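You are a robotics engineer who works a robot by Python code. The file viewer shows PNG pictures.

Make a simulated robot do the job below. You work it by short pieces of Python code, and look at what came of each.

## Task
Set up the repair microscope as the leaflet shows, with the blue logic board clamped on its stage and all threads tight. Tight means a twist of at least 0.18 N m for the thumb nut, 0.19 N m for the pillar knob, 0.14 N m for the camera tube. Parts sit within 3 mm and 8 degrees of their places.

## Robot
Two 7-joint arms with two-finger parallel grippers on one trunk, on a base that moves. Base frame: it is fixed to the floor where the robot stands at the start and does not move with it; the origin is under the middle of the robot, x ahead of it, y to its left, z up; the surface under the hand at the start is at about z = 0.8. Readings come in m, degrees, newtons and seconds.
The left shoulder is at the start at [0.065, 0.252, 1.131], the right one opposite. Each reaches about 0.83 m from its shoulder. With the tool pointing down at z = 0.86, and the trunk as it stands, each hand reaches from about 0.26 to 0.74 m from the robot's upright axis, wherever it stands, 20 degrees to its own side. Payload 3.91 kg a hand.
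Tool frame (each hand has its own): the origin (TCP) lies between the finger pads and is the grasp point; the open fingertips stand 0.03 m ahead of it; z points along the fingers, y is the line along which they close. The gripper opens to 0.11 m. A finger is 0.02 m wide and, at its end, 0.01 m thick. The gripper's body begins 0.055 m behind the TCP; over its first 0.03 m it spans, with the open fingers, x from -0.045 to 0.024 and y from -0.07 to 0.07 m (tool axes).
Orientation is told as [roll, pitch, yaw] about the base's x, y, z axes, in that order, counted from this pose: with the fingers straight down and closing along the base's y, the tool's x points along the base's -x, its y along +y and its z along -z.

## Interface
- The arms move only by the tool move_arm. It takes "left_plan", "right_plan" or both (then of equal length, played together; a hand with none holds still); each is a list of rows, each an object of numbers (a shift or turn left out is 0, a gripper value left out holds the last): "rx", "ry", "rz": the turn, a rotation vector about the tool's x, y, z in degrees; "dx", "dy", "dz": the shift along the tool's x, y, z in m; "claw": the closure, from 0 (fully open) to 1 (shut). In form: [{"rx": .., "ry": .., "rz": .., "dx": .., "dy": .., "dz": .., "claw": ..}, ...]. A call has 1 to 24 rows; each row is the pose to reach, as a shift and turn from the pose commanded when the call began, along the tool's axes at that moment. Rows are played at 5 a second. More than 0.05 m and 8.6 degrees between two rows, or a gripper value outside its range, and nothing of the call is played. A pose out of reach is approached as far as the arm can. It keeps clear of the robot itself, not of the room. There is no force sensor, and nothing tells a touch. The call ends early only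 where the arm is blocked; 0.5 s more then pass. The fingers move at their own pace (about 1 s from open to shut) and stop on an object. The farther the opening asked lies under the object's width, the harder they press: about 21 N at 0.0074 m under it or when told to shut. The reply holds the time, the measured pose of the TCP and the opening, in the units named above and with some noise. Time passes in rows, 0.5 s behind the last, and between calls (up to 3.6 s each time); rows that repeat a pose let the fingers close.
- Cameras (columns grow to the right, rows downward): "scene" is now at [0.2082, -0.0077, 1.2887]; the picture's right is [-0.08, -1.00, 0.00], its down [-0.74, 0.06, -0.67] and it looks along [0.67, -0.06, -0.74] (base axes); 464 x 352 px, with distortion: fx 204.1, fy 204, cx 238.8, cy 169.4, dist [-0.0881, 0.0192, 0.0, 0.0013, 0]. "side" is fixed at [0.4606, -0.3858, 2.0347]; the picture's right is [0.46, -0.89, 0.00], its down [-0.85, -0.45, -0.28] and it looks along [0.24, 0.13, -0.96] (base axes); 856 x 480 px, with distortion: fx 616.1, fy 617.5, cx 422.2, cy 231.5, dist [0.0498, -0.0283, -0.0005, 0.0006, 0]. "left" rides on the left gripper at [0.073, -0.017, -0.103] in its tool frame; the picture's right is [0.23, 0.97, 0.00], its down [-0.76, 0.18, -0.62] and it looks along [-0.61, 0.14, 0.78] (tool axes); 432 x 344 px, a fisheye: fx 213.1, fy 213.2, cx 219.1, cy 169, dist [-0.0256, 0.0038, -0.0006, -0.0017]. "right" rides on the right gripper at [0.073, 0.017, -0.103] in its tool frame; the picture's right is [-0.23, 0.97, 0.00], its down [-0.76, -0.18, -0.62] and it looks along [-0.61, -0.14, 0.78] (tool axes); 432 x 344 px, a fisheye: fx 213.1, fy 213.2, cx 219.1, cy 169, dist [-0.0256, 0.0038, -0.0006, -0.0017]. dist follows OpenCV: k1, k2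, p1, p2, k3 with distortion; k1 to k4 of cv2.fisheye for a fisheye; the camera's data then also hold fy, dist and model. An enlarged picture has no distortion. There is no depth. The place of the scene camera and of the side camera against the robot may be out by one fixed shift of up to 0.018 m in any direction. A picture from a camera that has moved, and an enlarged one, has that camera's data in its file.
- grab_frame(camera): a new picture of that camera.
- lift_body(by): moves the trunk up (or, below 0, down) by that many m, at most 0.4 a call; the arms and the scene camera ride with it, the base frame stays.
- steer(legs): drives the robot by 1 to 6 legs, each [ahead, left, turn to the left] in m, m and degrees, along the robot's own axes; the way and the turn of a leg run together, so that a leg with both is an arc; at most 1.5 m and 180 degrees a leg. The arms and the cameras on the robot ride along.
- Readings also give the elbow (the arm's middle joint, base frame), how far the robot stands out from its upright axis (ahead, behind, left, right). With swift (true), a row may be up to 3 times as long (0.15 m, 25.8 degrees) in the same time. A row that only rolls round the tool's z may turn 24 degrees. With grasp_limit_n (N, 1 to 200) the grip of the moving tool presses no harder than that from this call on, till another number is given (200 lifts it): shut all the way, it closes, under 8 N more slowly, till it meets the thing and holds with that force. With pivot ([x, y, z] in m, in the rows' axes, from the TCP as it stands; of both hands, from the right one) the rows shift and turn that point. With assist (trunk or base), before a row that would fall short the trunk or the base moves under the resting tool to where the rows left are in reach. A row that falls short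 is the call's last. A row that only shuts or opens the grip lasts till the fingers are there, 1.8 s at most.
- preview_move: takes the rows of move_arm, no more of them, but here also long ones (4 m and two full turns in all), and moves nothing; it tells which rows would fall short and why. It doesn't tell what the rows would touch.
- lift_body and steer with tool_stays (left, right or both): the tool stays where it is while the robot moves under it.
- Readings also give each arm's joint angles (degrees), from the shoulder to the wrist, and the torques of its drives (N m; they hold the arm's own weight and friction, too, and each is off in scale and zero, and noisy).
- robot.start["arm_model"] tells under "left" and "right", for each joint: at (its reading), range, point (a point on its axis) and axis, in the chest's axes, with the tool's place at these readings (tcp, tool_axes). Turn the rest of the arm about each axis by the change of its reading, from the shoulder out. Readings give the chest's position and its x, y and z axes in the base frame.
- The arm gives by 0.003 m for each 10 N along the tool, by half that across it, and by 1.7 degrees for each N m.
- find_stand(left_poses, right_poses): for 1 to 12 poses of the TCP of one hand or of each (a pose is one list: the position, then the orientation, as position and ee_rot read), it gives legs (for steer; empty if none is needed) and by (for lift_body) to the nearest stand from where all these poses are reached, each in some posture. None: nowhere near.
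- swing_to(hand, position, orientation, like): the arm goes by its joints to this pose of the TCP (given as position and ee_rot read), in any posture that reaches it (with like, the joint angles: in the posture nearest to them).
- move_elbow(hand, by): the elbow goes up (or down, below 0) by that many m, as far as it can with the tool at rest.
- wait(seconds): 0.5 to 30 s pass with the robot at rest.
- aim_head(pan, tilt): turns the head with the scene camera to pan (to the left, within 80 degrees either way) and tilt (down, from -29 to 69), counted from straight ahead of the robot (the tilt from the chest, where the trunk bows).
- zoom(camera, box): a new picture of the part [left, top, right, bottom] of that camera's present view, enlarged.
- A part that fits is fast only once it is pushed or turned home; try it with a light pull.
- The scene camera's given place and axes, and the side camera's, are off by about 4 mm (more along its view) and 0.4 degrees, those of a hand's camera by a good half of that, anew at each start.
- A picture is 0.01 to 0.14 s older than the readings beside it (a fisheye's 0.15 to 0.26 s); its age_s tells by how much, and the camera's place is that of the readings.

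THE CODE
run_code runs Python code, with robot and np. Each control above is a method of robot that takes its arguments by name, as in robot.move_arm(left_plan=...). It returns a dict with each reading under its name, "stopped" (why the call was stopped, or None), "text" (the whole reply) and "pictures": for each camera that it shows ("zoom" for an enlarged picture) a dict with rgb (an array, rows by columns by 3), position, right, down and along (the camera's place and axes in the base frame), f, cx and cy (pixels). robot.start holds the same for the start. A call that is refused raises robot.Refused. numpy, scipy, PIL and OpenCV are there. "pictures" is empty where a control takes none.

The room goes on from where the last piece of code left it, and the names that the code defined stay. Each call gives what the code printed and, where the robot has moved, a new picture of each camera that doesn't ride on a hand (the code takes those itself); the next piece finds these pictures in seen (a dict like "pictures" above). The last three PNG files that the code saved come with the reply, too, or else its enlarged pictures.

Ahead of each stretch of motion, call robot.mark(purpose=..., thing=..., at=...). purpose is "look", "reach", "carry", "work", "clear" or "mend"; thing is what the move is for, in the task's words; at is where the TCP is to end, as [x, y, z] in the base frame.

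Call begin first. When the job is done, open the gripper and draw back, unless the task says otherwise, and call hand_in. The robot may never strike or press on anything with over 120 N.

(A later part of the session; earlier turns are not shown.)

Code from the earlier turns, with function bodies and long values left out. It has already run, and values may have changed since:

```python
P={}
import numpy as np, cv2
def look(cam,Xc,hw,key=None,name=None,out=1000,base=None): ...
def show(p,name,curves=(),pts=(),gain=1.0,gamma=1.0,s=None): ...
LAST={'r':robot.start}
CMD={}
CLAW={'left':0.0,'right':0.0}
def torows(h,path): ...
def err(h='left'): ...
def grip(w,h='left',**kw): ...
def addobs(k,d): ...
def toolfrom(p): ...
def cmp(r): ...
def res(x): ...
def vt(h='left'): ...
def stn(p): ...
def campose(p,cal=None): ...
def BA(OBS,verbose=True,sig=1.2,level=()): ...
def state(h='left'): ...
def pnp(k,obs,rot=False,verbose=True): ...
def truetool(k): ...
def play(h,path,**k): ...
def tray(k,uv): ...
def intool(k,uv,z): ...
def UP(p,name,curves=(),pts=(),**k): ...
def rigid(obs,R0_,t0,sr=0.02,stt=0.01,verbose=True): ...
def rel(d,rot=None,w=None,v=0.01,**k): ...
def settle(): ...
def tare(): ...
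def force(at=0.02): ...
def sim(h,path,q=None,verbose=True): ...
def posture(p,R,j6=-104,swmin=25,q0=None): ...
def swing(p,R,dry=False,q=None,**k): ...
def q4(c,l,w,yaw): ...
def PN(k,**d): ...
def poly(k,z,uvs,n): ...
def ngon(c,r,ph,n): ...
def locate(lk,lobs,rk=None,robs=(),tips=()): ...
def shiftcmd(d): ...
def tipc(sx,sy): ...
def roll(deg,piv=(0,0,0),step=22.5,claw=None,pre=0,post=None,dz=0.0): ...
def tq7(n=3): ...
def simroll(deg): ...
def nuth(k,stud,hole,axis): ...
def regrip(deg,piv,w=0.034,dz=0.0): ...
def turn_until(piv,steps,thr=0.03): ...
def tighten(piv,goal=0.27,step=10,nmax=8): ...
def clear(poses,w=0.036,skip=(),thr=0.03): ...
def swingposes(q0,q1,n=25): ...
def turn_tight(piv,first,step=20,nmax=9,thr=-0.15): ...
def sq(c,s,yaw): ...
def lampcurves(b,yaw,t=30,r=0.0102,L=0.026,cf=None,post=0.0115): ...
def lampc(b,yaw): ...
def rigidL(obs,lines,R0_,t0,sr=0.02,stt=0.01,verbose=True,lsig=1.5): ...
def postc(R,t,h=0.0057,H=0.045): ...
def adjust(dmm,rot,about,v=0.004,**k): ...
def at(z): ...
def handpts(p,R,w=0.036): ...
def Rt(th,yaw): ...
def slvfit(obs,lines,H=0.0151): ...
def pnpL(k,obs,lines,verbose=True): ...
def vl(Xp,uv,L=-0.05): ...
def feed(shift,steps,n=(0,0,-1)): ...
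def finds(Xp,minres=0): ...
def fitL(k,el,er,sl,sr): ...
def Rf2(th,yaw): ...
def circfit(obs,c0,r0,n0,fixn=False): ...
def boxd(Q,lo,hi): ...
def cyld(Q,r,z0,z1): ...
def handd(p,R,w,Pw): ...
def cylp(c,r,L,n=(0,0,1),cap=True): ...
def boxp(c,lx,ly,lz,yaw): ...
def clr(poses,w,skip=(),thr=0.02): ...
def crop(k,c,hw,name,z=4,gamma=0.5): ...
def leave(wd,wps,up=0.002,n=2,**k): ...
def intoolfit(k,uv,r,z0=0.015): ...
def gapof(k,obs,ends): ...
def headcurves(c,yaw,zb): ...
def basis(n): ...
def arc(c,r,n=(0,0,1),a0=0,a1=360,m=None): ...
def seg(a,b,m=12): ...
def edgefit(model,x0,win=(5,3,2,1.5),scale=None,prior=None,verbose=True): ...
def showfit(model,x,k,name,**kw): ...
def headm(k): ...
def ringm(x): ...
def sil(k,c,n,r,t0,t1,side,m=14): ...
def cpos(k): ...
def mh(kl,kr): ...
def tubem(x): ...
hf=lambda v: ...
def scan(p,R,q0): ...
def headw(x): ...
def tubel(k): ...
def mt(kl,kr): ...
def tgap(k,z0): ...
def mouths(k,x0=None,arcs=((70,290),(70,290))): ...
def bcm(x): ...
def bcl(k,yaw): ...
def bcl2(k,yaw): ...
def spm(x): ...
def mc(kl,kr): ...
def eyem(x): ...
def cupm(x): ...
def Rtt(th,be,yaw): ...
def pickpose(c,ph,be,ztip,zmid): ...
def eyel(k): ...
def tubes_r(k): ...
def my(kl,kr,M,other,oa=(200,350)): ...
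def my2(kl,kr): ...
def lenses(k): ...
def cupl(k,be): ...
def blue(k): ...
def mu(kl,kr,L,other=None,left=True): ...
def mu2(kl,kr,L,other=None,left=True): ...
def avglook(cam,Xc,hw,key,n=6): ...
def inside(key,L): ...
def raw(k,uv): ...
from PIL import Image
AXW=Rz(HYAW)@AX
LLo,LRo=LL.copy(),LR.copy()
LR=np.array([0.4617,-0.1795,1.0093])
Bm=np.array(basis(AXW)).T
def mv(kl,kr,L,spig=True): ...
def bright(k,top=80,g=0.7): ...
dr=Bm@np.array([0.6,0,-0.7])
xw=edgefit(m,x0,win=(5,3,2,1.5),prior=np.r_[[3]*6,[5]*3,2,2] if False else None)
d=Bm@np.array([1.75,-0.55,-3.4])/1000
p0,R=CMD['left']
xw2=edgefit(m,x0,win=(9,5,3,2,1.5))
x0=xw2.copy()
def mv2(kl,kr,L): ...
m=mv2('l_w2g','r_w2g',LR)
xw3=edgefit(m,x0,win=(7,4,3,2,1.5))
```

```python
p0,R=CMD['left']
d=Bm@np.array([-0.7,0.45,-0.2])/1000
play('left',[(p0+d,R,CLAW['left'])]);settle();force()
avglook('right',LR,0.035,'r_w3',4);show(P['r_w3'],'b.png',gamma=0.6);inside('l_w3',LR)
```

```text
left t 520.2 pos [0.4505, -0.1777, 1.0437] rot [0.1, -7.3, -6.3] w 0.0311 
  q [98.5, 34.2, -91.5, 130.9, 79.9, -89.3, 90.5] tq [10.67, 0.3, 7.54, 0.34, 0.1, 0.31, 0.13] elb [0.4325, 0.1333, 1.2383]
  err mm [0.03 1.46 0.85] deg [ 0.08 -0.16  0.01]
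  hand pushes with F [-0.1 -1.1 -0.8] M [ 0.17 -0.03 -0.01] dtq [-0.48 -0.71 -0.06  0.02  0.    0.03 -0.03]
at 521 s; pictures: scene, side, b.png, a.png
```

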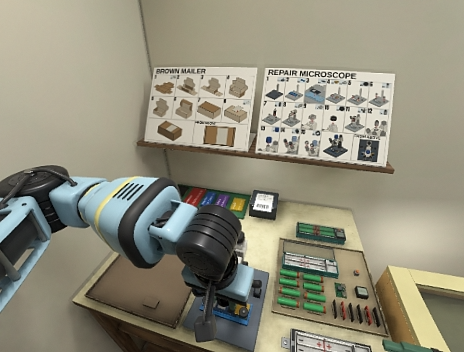

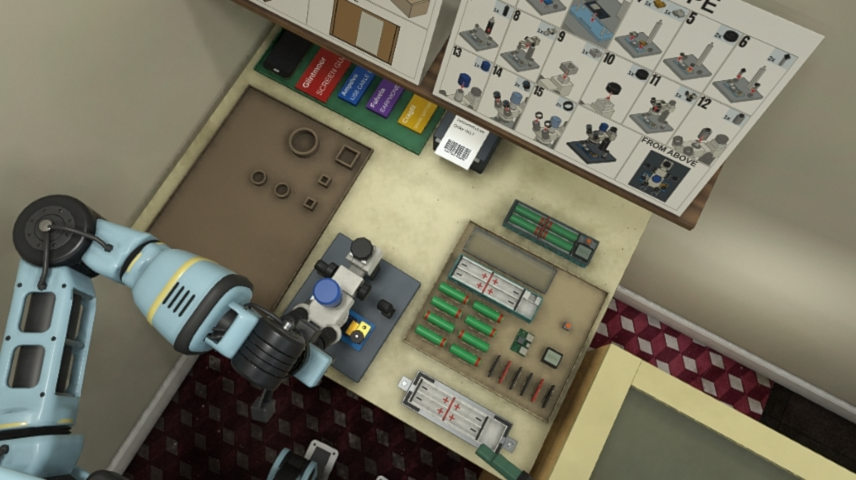

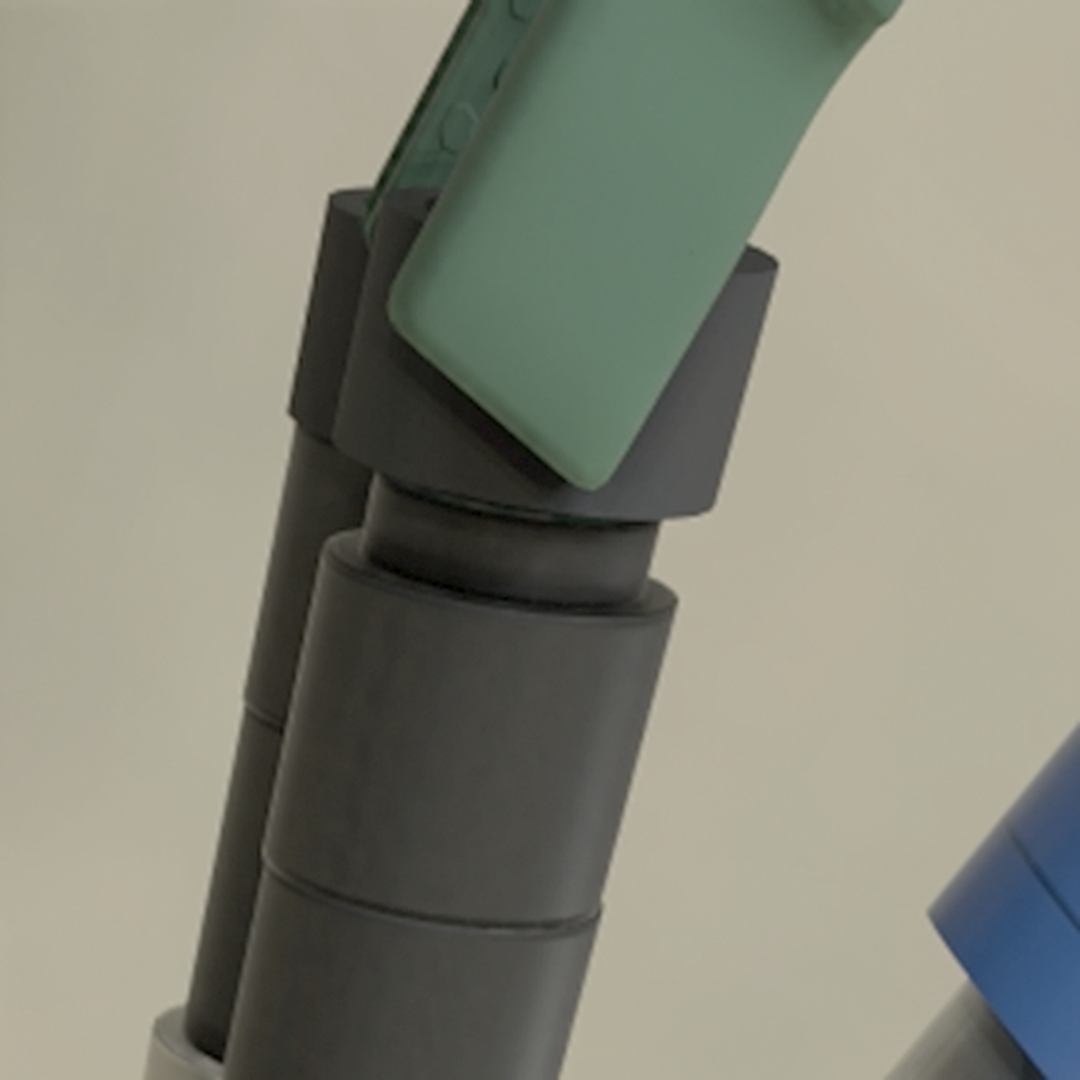

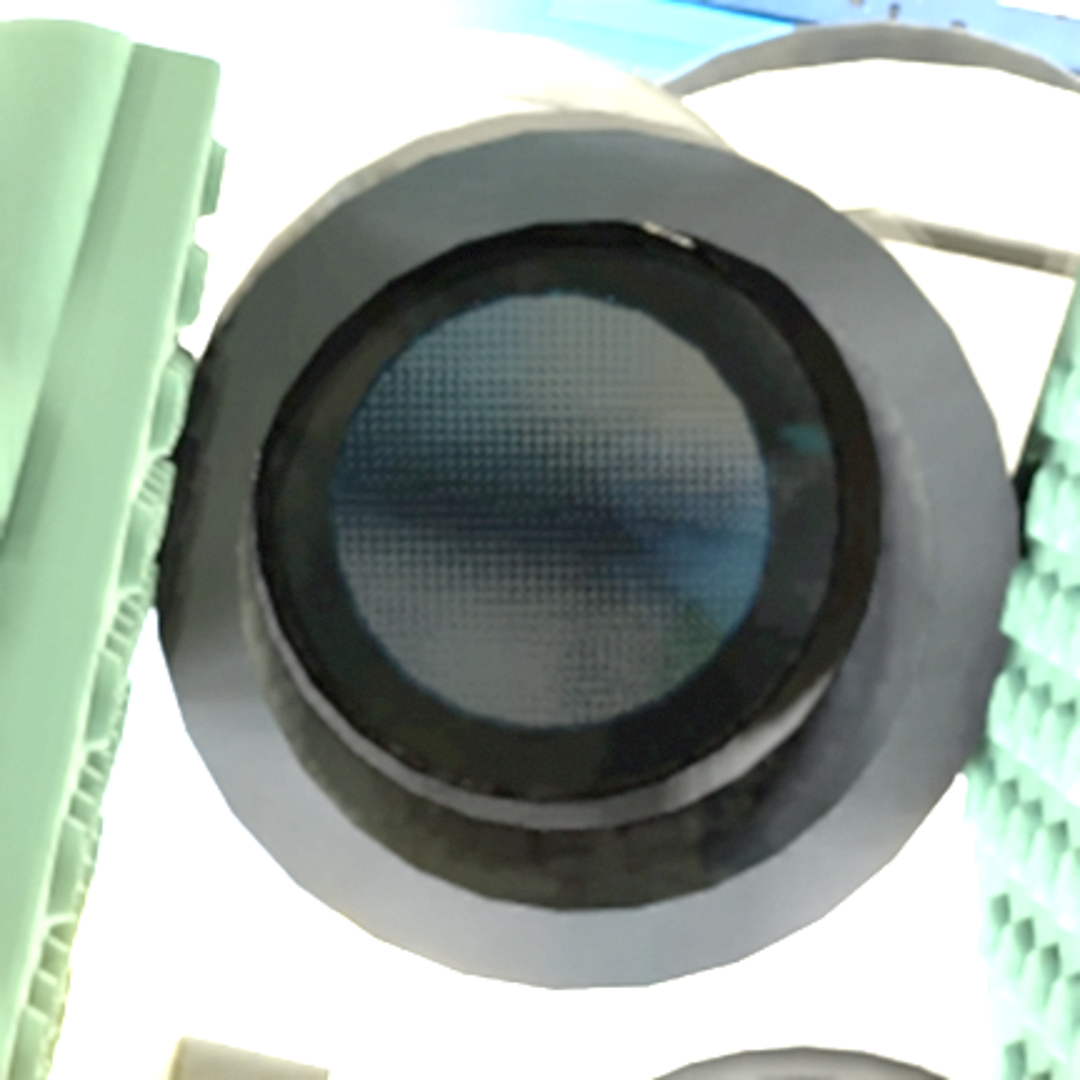

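```python
robot.mark(purpose='work',thing='second eyecup (press onto right eyepiece)',at=list(CMD['left'][0]-AXW*0.010))
F=feed(Bm@np.array([0,-0.3,0]),[1.2,2.6,4],n=-AXW)
print('axial',-F[:3]@AXW)
avglook('right',LR,0.035,'r_w4',2);show(P['r_w4'],'b.png',gamma=0.6)
```

```text
left t 521.5 pos [0.4503, -0.1795, 1.0421] rot [0.2, -7.2, -6.3] w 0.0311 
  q [98.3, 33.9, -91.5, 130.4, 79.8, -89.3, 90.4] tq [9.88, 0.69, 6.51, -1.74, -0.61, 0.23, 0.03] elb [0.4308, 0.131, 1.2364]
  err mm [-2.15  0.18  2.7 ] deg [ 0.19 -0.07  0.02]
  hand pushes with F [ 5.3 -0.9 -6.6] M [ 0.05  0.13 -0.09] dtq [-1.42  0.39 -1.02 -1.76 -0.8   0.02 -0.1 ]
axial 8.39092226082781
at 522 s; pictures: scene, side, b.png
```

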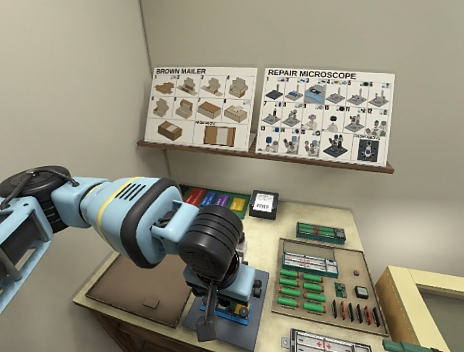

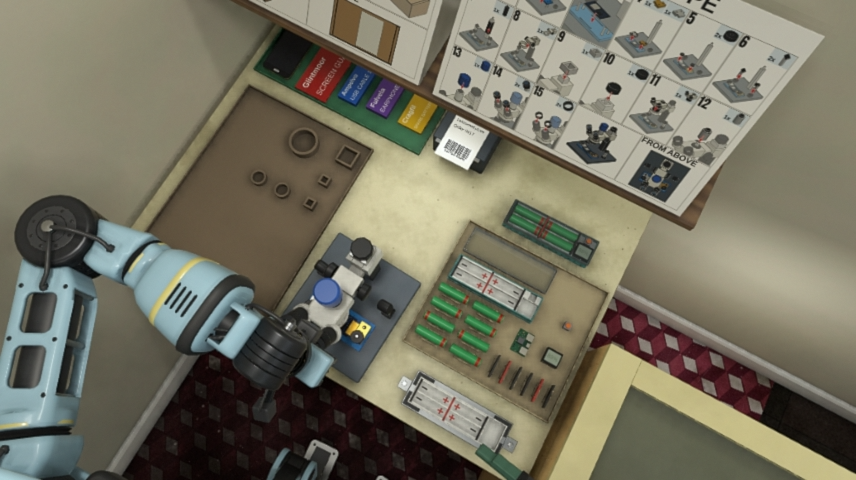

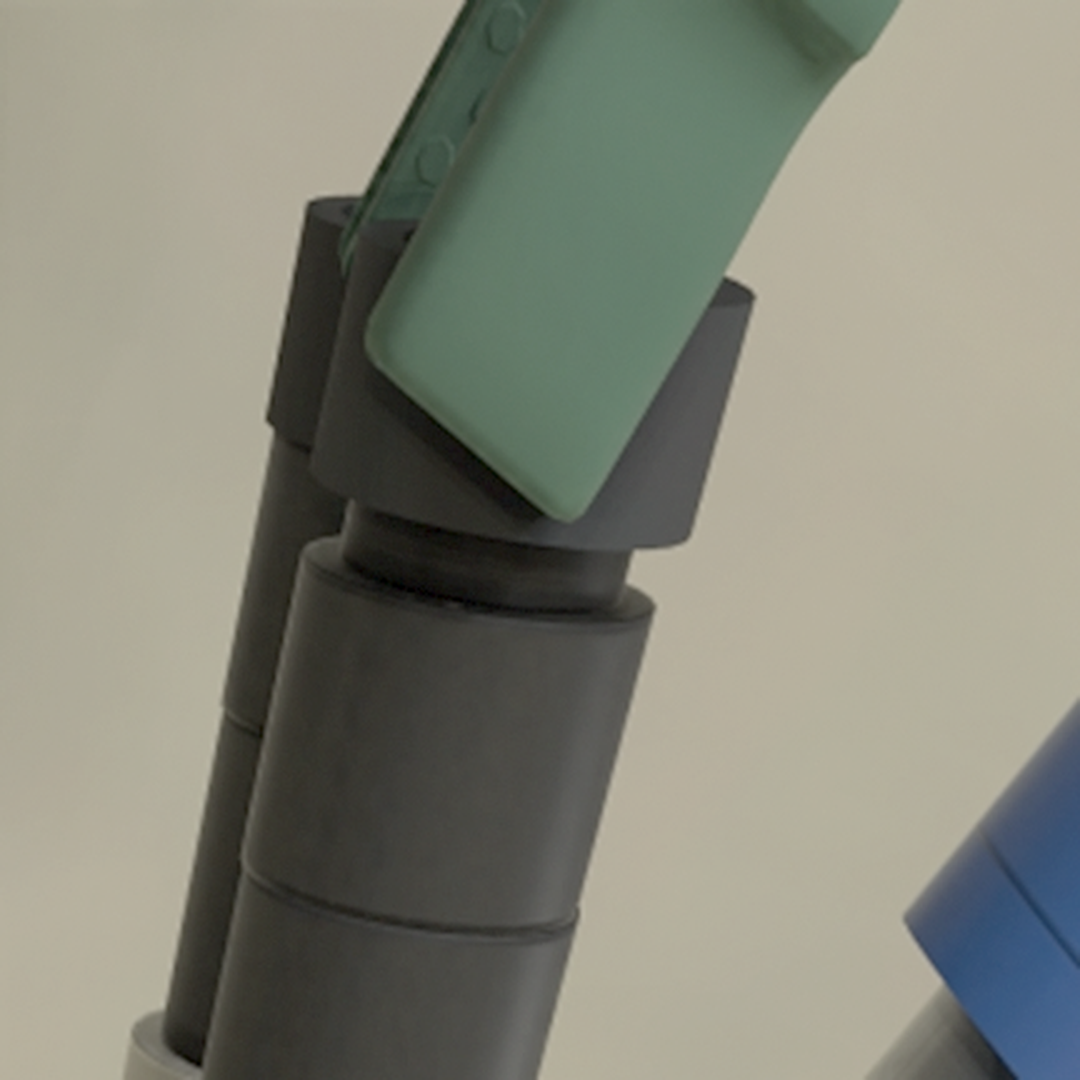

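```python
inside('l_w4',LR)
a=P['l_w4']['raw'];Image.fromarray(np.clip((a/40)**0.8*255,0,255).astype(np.uint8)).resize((1080,1080),Image.BICUBIC).save('a.png')
force()
print([k for k in P if k.startswith('l_u') or k.startswith('r_u')])
```

```text
hand pushes with F [ 5.3 -0.9 -6.6] M [ 0.05  0.13 -0.09] dtq [-1.42  0.39 -1.02 -1.76 -0.8   0.02 -0.1 ]
['r_u', 'r_u2', 'r_u3', 'l_u', 'l_u1', 'r_u1', 'l_u2', 'l_u3', 'l_u4', 'l_u4b', 'l_u5', 'l_u5b', 'r_u5', 'r_u6', 'l_u6', 'l_u6b', 'l_u7', 'r_u7', 'l_u8', 'l_u9', 'r_u9', 'r_u10', 'l_u10']
at 522 s; pictures: a.png
```

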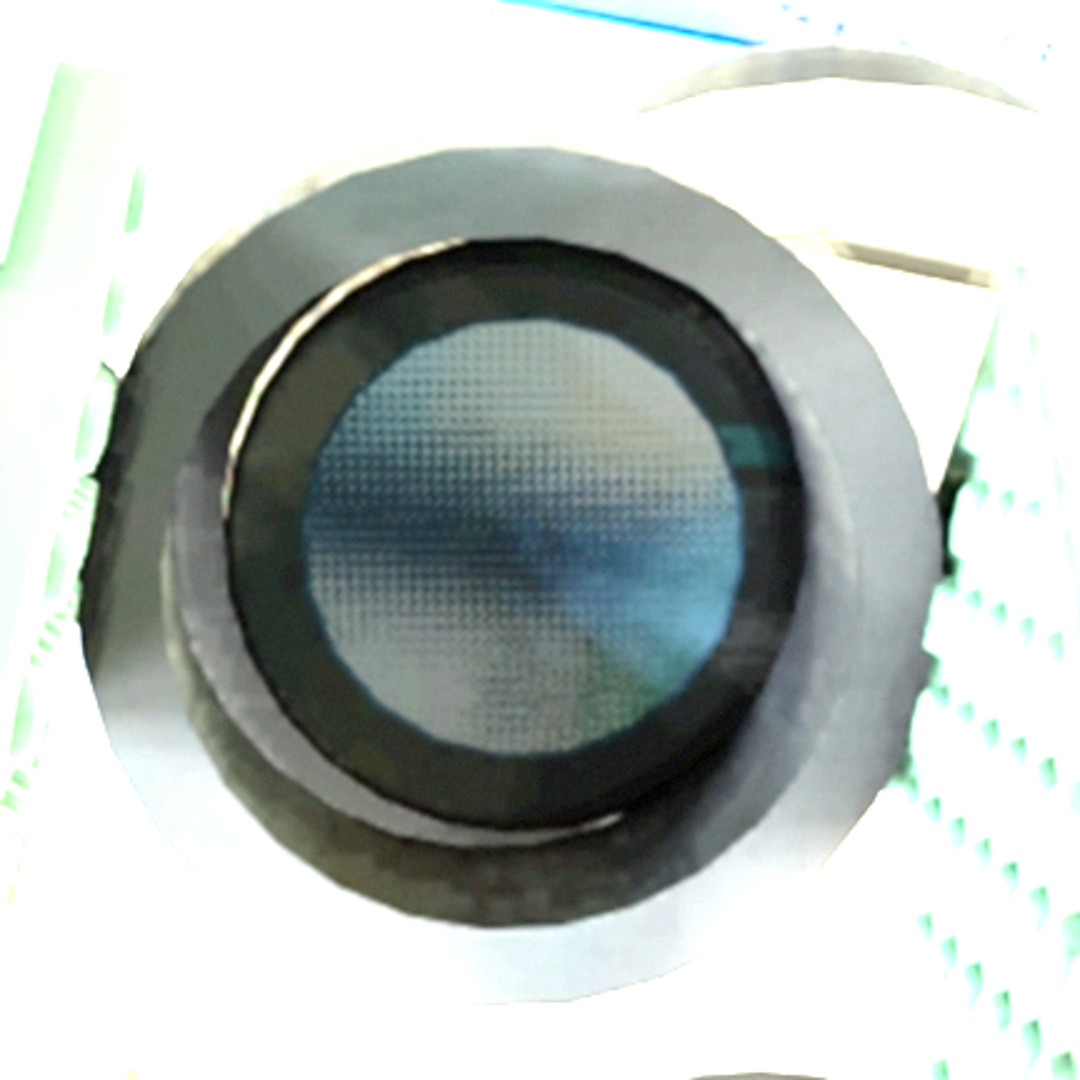

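```python
robot.mark(purpose='work',thing='second eyecup (press onto right eyepiece)',at=list(CMD['left'][0]-AXW*0.006))
F=feed(Bm@np.array([0.3,1.0,0]),[-2.2,-2.2,-1,0.3],n=-AXW)
print('axial',-F[:3]@AXW)
avglook('right',LR,0.035,'r_w5',2);show(P['r_w5'],'b.png',gamma=0.6);inside('l_w5',LR)
```

```text
left t 522.6 pos [0.452, -0.1775, 1.0426] rot [0.2, -7.1, -6.2] w 0.0311 
  q [98.3, 34.1, -91.5, 130.3, 79.9, -89.2, 90.0] tq [9.82, 0.27, 6.18, -1.52, -0.7, 0.06, 0.1] elb [0.4312, 0.1336, 1.2376]
  err mm [-0.89  1.2   3.36] deg [0.2  0.03 0.12]
  hand pushes with F [ 4.6 -1.  -7.2] M [ 0.22 -0.11 -0.  ] dtq [-1.48 -0.03 -1.35 -1.54 -0.89 -0.15 -0.03]
axial 8.592369699964733
at 523 s; pictures: scene, side, b.png, a.png
```

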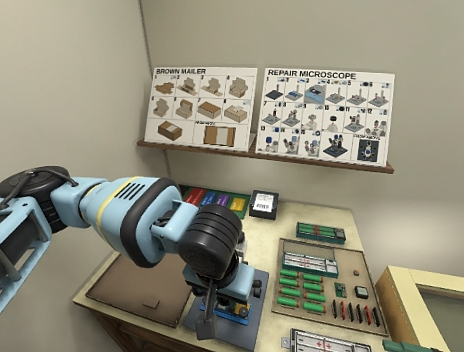

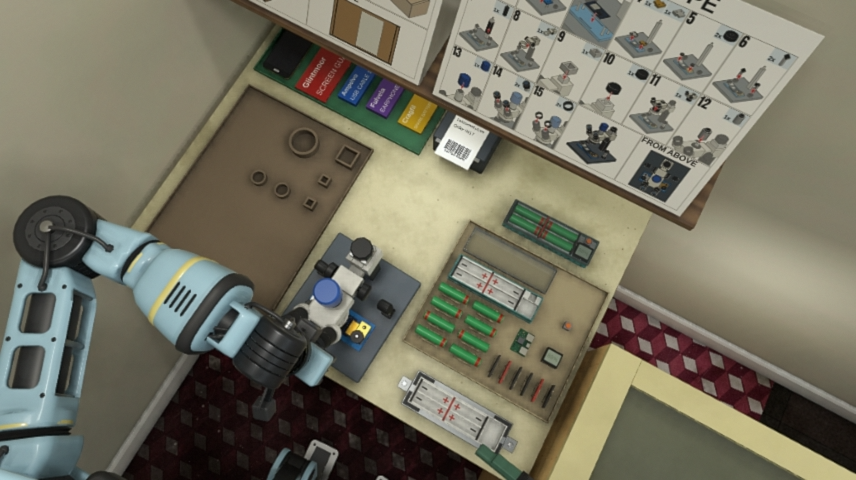

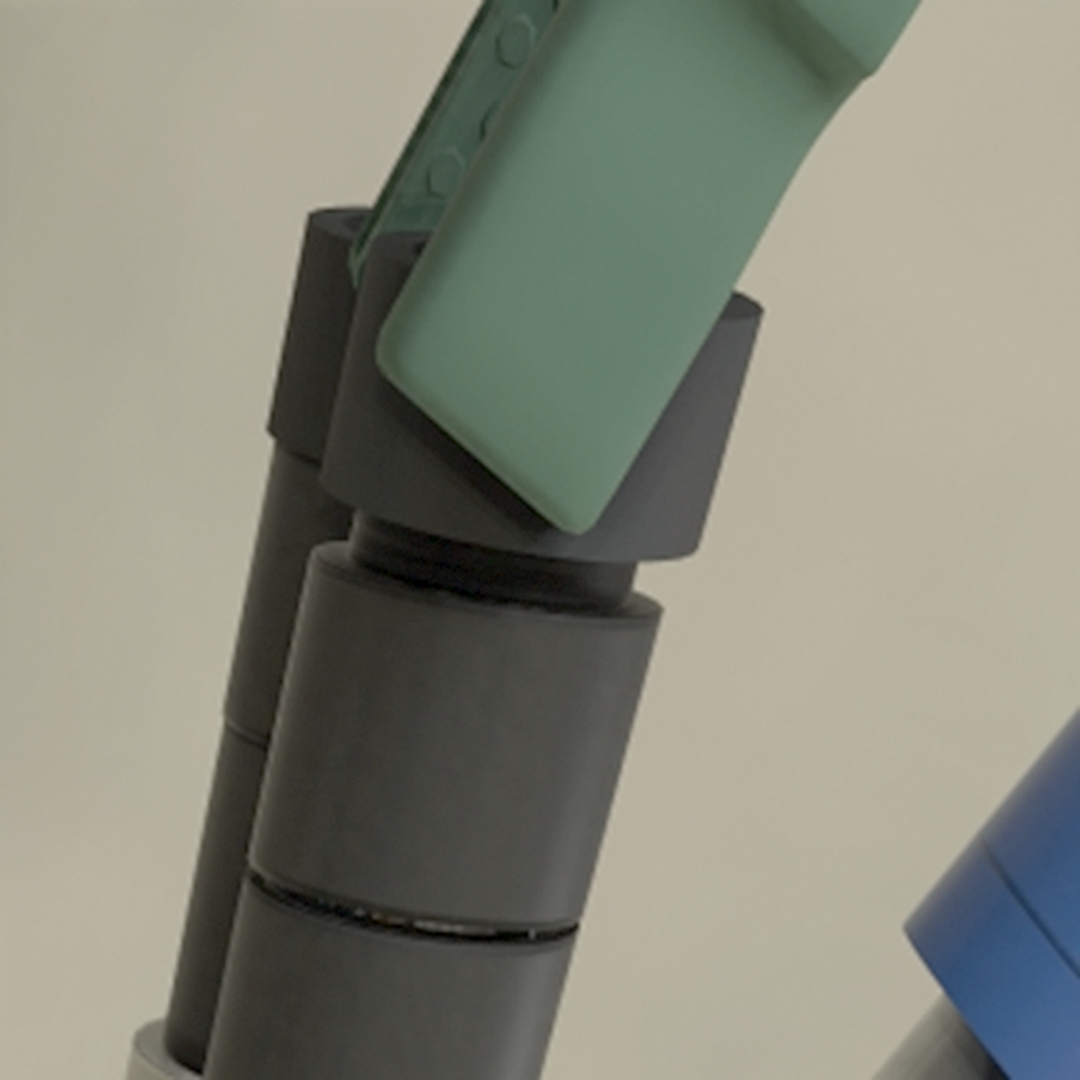

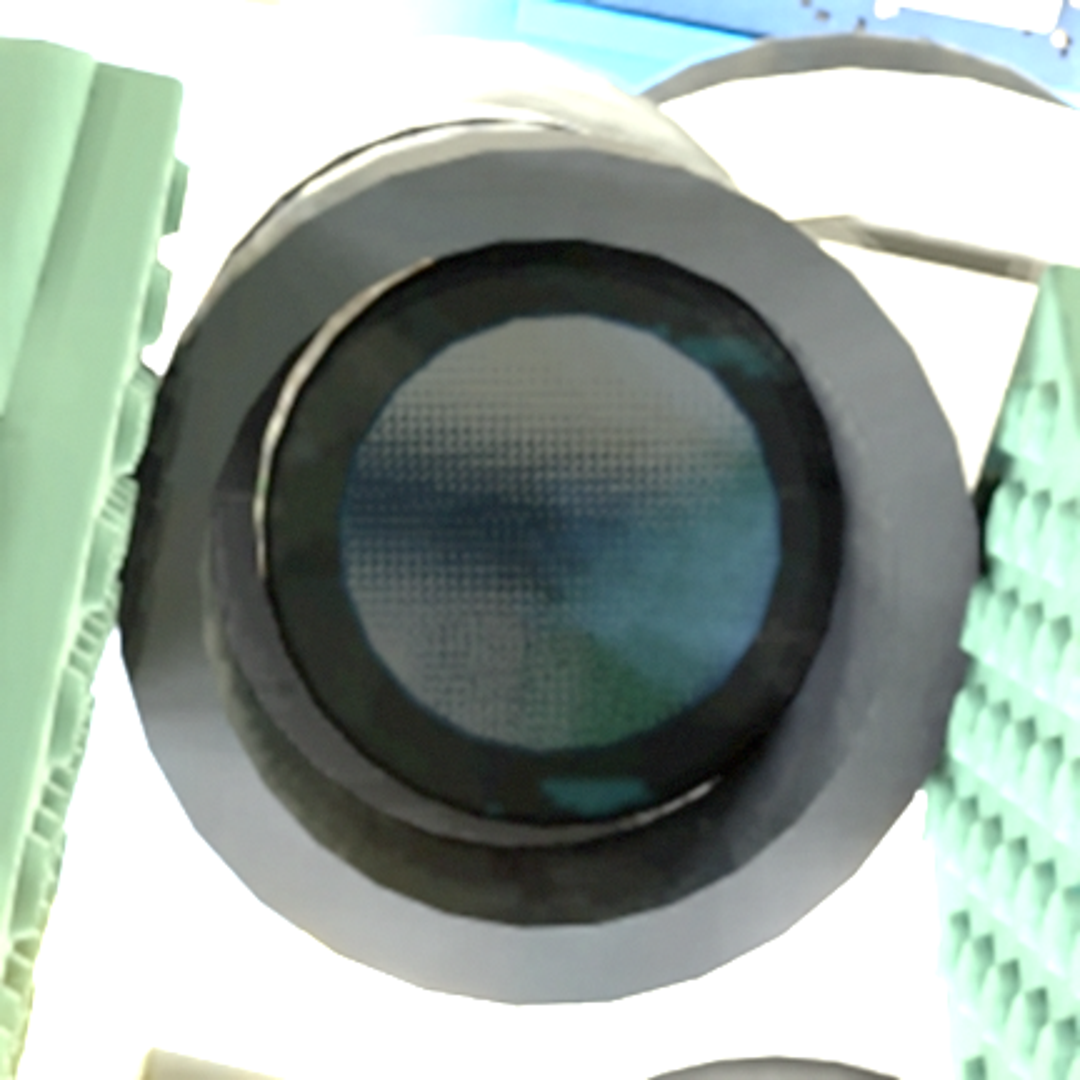

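```python
robot.mark(purpose='mend',thing='second eyecup (lift off the rim and re-centre)',at=list(CMD['left'][0]+AXW*0.005))
F=feed([0,0,0],[-4,-7.5,-6.2,-5.2],n=-AXW);settle()
print('axial',-F[:3]@AXW)
avglook('right',LR,0.035,'r_w6',2);show(P['r_w6'],'b.png',gamma=0.6);inside('l_w6',LR)
```

```text
left t 523.6 pos [0.4509, -0.1765, 1.045] rot [0.1, -7.3, -6.3] w 0.0311 
  q [98.5, 34.2, -91.1, 130.7, 80.1, -89.5, 90.3] tq [10.66, 0.39, 7.62, -0.03, 0.17, 0.31, 0.08] elb [0.4307, 0.1313, 1.2401]
  err mm [0.59 1.91 1.26] deg [ 0.08 -0.16  0.01]
  hand pushes with F [ 0.3 -0.2 -0.7] M [-0.06  0.04 -0.06] dtq [-0.64  0.09  0.09 -0.05 -0.02  0.1  -0.05]
axial 0.8017650718758308
at 524 s; pictures: scene, side, b.png, a.png
```

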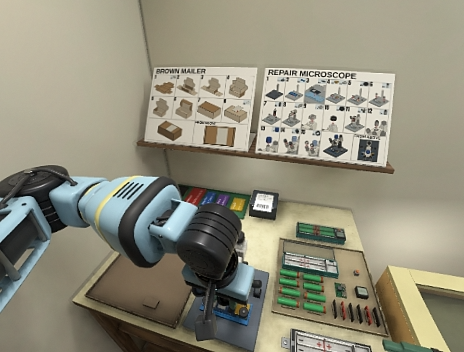

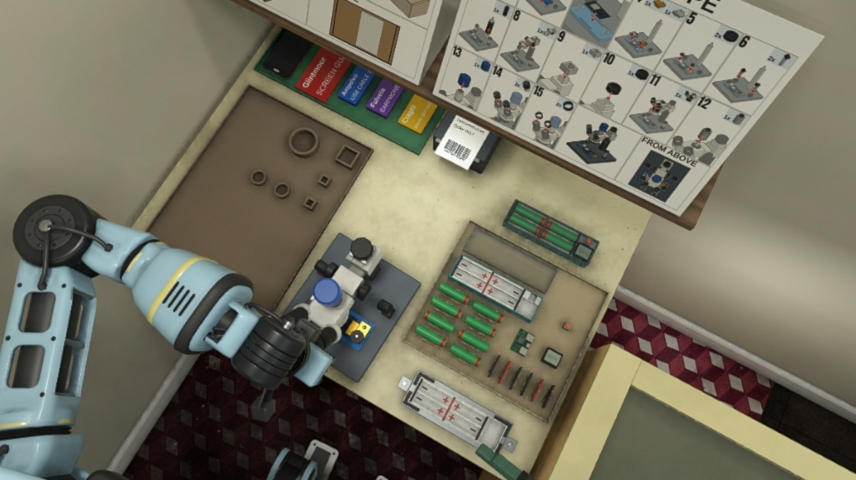

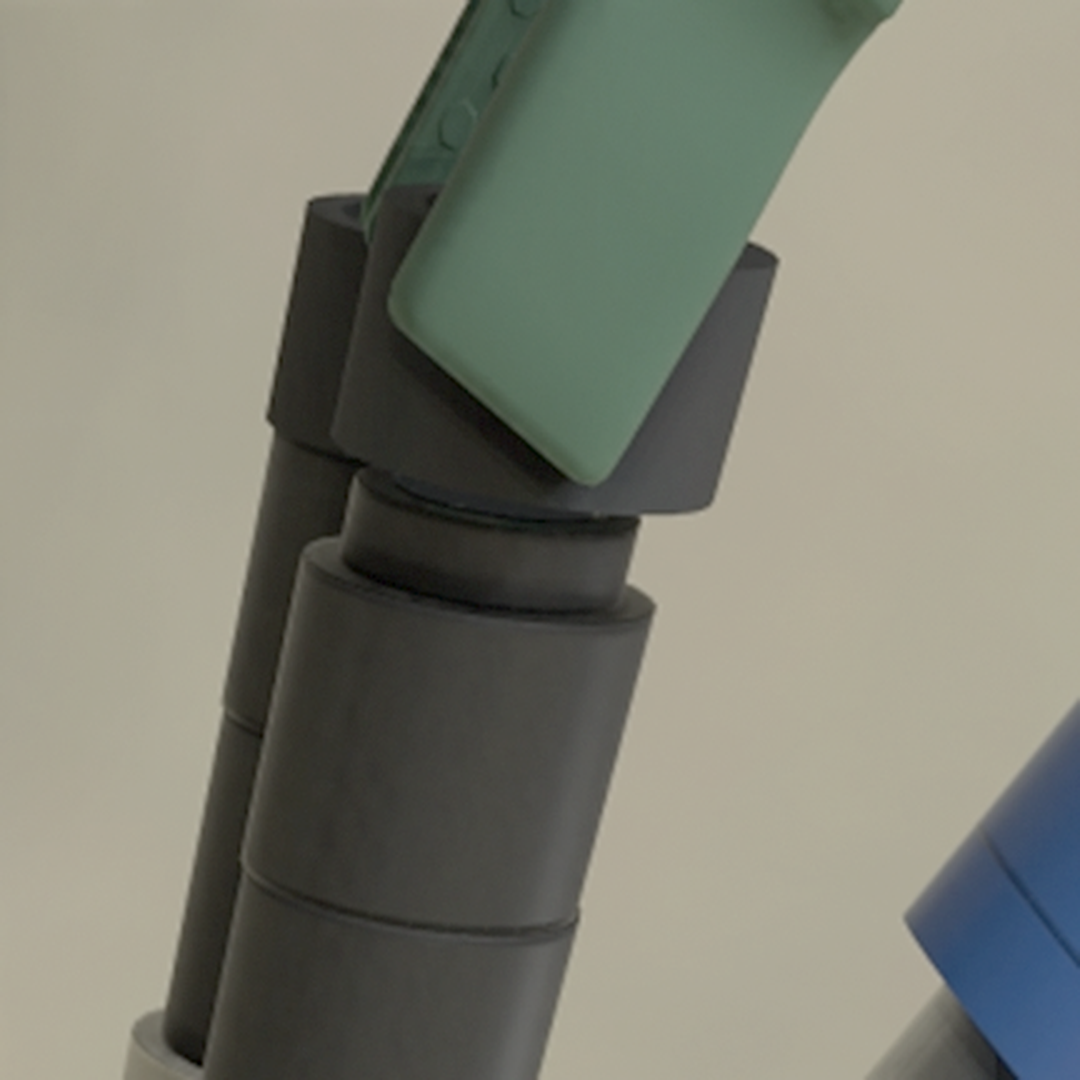

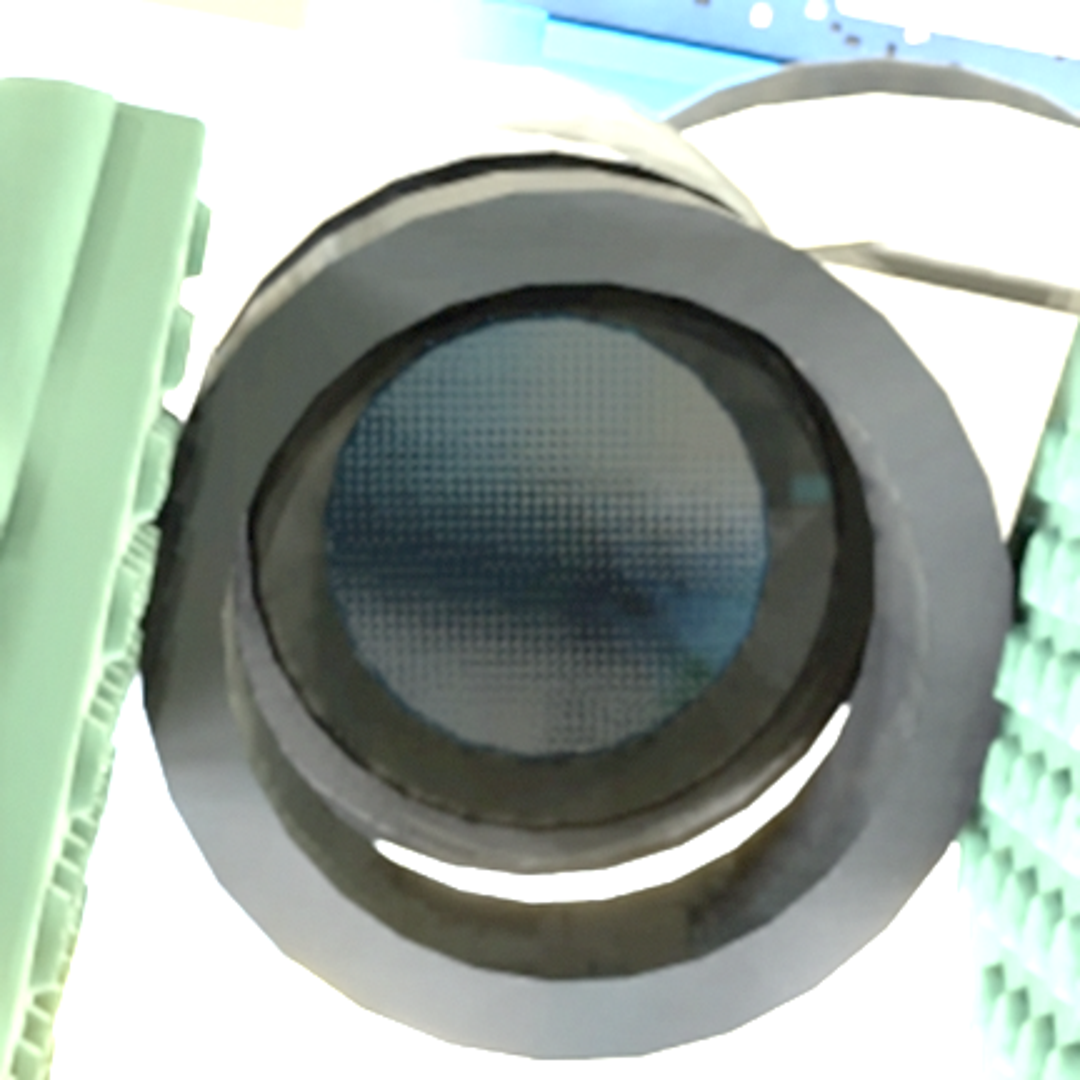

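```python
for k in ['r_w1a','r_w2','r_w3','r_w4','r_w5','r_w6']: print(k,P[k]['cx'],P[k]['cy'],P[k]['f'],np.round(P[k]['position'],4))
for k in ['l_w1i','l_w2','l_w3','l_w4','l_w5','l_w6']: print(k,P[k]['cx'],P[k]['cy'],P[k]['f'],np.round(P[k]['position'],4))
p=look('side',(LLo+LRo)/2,0.05,'s_w6')
print(P['s_v1']['cx'],p['cx'],P['s_v1']['cy'],p['cy'])
A=P['s_v1']['rgb'].astype(float);B=p['rgb'].astype(float)
Image.fromarray(np.dstack([A.mean(2),B.mean(2),B.mean(2)]).clip(0,255).astype(np.uint8)).resize((1284,720),Image.BICUBIC).save('a.png')
print(LAST['r']['text'][-900:])
```

```text
r_w1a -223.1 1626.0 1483.9 [ 0.3405 -0.5958  1.034 ]
r_w2 -223.1 1626.0 1483.9 [ 0.3405 -0.5958  1.034 ]
r_w3 -223.1 1626.0 1483.9 [ 0.3405 -0.5958  1.034 ]
r_w4 -230.4 1621.9 1477.5 [ 0.34   -0.5957  1.0337]
r_w5 -230.4 1621.9 1477.5 [ 0.3398 -0.5958  1.0336]
r_w6 -230.4 1621.9 1477.5 [ 0.3403 -0.5954  1.0337]
l_w1i 299.2 435.3 1611.6 [ 0.3593 -0.1841  1.1394]
l_w2 266.4 427.9 1560.7 [ 0.3625 -0.187   1.1358]
l_w3 289.3 417.2 1560.7 [ 0.3619 -0.1848  1.1342]
l_w4 258.6 424.0 1560.7 [ 0.3637 -0.1876  1.1342]
l_w5 274.1 424.0 1557.2 [ 0.3638 -0.1865  1.1339]
l_w6 286.3 446.6 1582.1 [ 0.3632 -0.1849  1.1369]
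1356.1 1356.1 -551.9 -551.9
time: 524.1
left_position: [0.4508, -0.1765, 1.045]
left_ee_rot: [0.1, -7.2, -6.3]
left_width: 0.0311
left_joint angles: [98.5, 34.2, -91.1, 130.7, 80.1, -89.5, 90.3]
left_joint torques: [10.88, 0.17, 7.63, 0.15, 0.18, 0.24, 0.12]
left_elbow: [0.4307, 0.1313, 1.2401]
right_position: [0.3995, -0.5188, 0.9502]
right_ee_rot: [71.7, 38.4, -21.4]
right_width: 0.1101
right_joint angles: [6.9, 78.7, -39.4, 118.8, -19.4, 38.3, -170.1]
right_joint torques: [5.49, 10.0, 4.98, 7.14, 0.49, 0.52, -0.05]
right_elbow: [0.1588, -0.8571, 1.1614]
trunk travel left (down, up): [-0.501, 0.013]
robot x, y, heading: [0.1301, -0.2801, 0.2]
stands out: [0.378, 0.28, 0.475, 0.648]
chest position: [0.1212, -0.2815, 1.2521]
chest axes: [[0.9835, 0.0013, -0.181], [-0.0013, 1.0, 0.0], [0.181, 0.0002, 0.9835]]
head pan, tilt: [12.0, 30.0]
at 524 s; pictures: a.png
```

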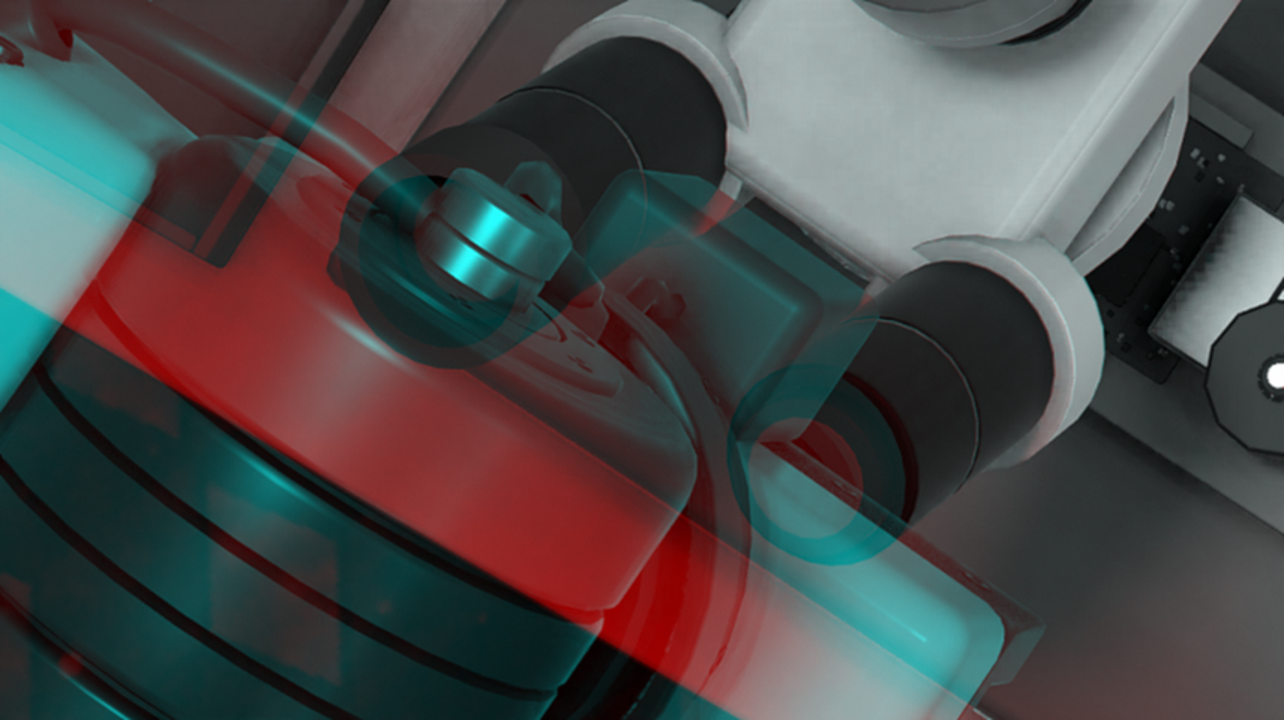

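```python
p0,R=CMD['left']
d=Bm@np.array([-1.7,-0.1,-0.3])/1000
play('left',[(p0+d,R,CLAW['left'])]);settle();force()
avglook('right',LR,0.035,'r_w7',2);show(P['r_w7'],'b.png',gamma=0.6);inside('l_w7',LR)
```

```text
left t 524.6 pos [0.4491, -0.1768, 1.0435] rot [0.1, -7.3, -6.3] w 0.0311 
  q [98.4, 34.2, -91.2, 130.9, 79.9, -89.5, 90.5] tq [10.64, -0.68, 7.51, 0.35, 0.12, 0.27, 0.15] elb [0.4337, 0.1295, 1.238]
  err mm [0.12 1.73 0.86] deg [ 0.08 -0.16  0.01]
  hand pushes with F [-0.1 -1.1 -0.3] M [ 0.18 -0.04 -0.01] dtq [-0.4  -0.72  0.11  0.02 -0.02  0.03 -0.03]
at 525 s; pictures: scene, side, b.png, a.png
```

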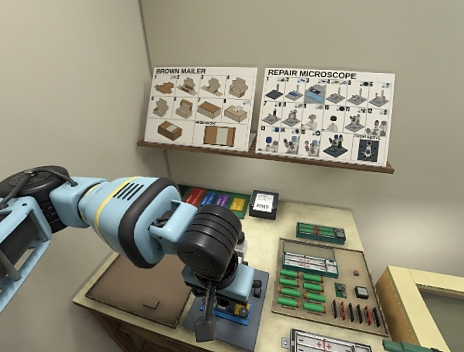

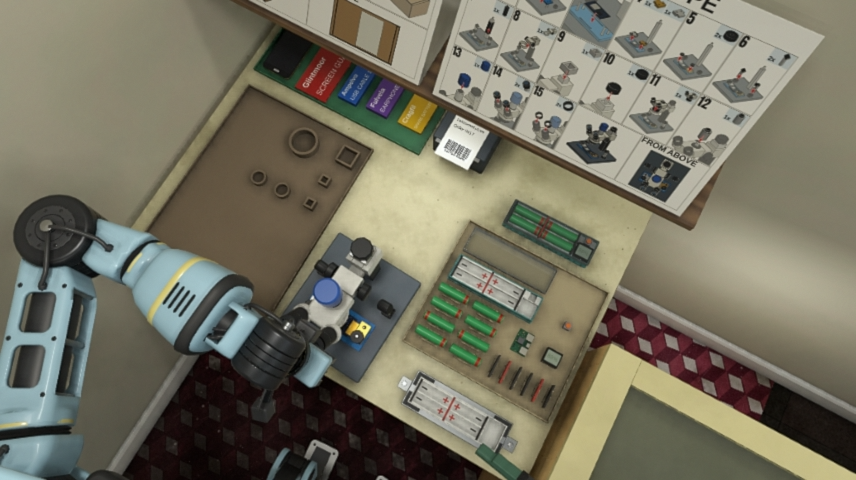

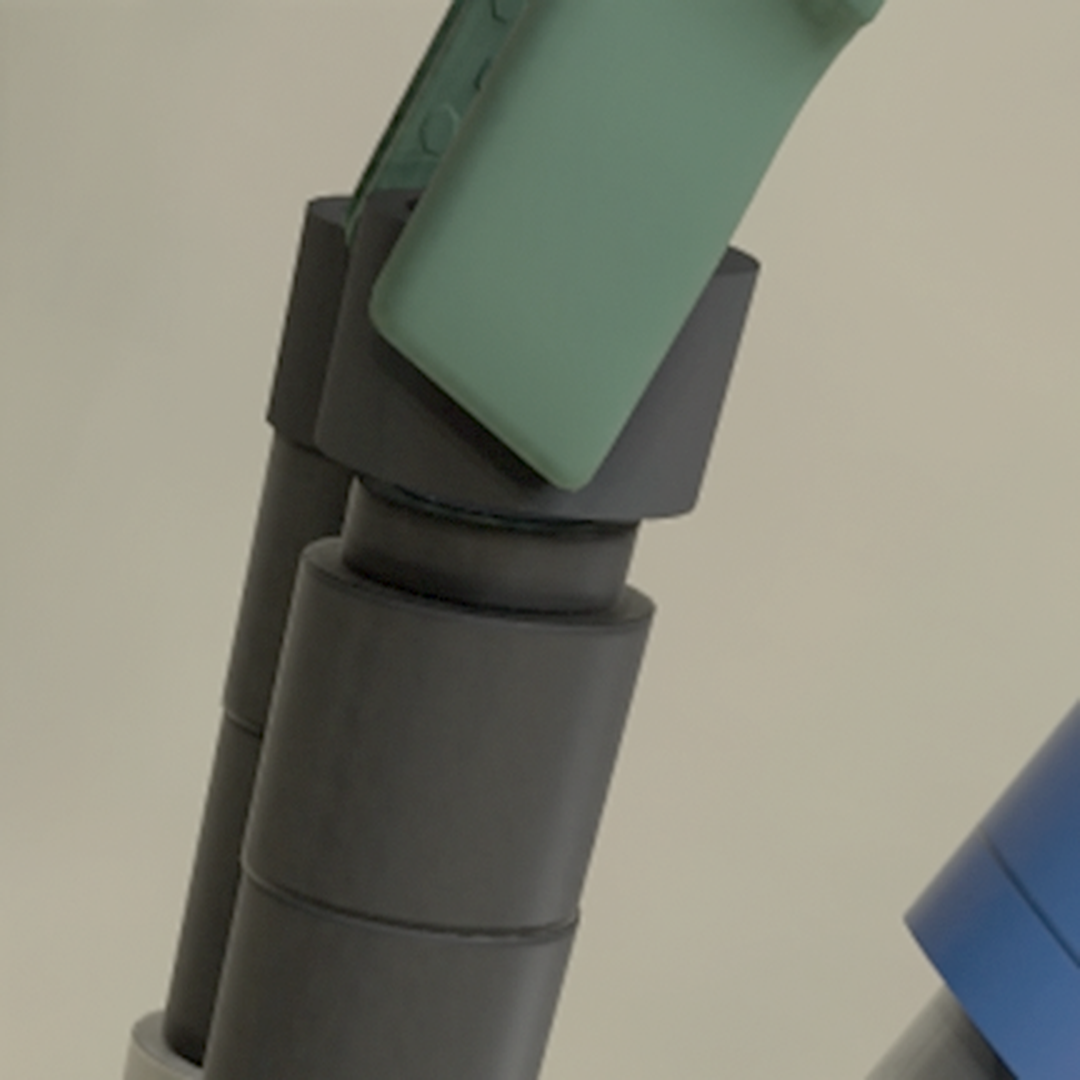

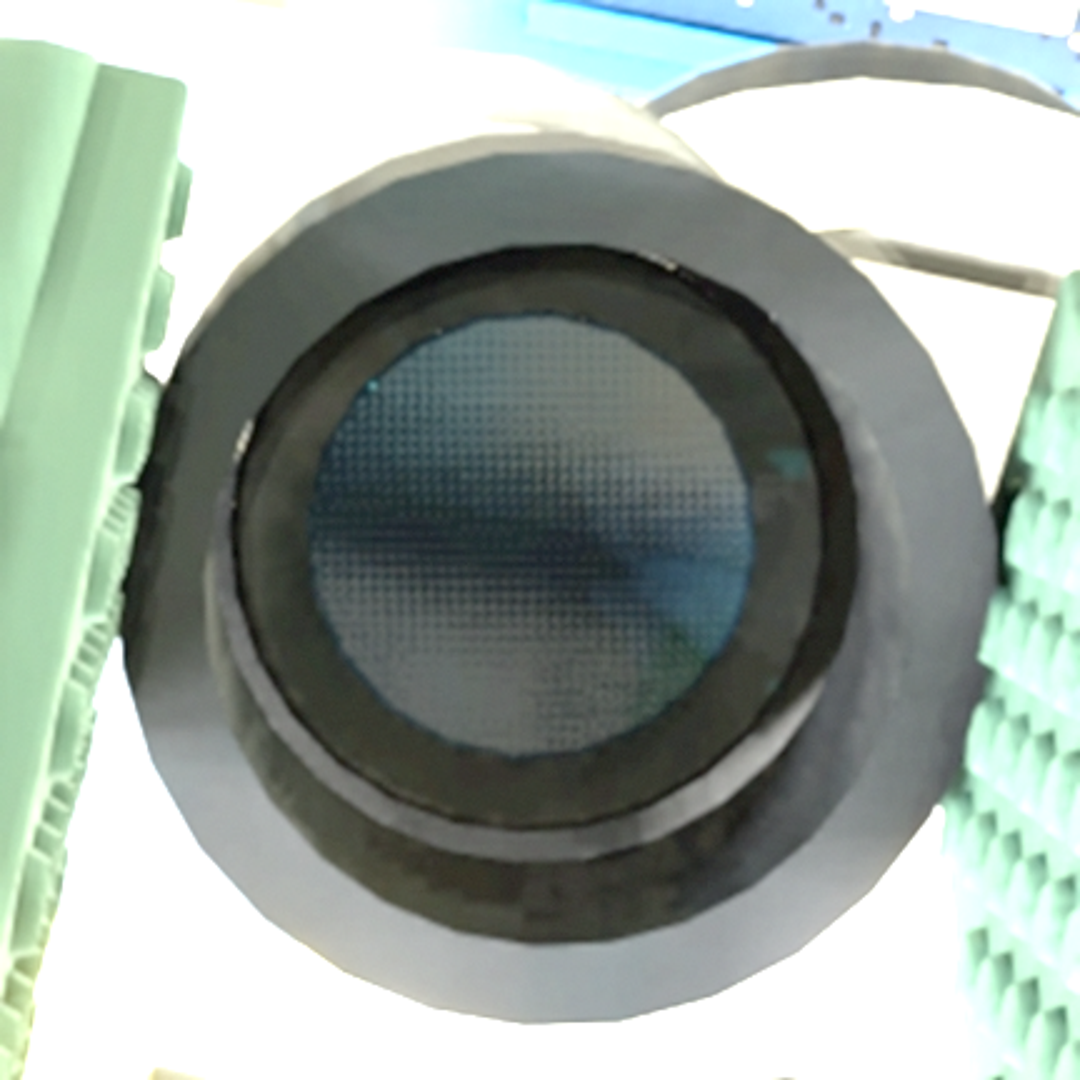

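```python
robot.mark(purpose='work',thing='second eyecup (press onto right eyepiece)',at=list(CMD['left'][0]-AXW*0.010))
F=feed(Bm@np.array([-0.1,0.4,0]),[1.0,2.2],n=-AXW);settle();F=force()
print('axial',-F[:3]@AXW)
avglook('right',LR,0.035,'r_w8',2);show(P['r_w8'],'b.png',gamma=0.6);inside('l_w8',LR)
```

```text
left t 525.7 pos [0.4495, -0.1766, 1.0421] rot [0.1, -7.3, -6.3] w 0.0311 
  q [98.2, 34.2, -91.4, 130.9, 79.7, -89.4, 90.5] tq [10.51, -0.6, 7.47, -0.06, 0.13, 0.25, 0.15] elb [0.4337, 0.1307, 1.2372]
  err mm [-0.5   1.65  1.43] deg [ 0.08 -0.16  0.01]
  hand pushes with F [ 0.  -1.5 -1.3] M [ 0.23 -0.07  0.05] dtq [-0.79 -0.9  -0.06 -0.08 -0.06  0.04  0.02]
  hand pushes with F [-0.1 -0.2 -0.5] M [-0.07  0.03 -0.04] dtq [-0.64  0.03  0.12  0.06  0.04  0.12 -0.03]
axial 0.427670759962924
at 526 s; pictures: scene, side, b.png, a.png
```

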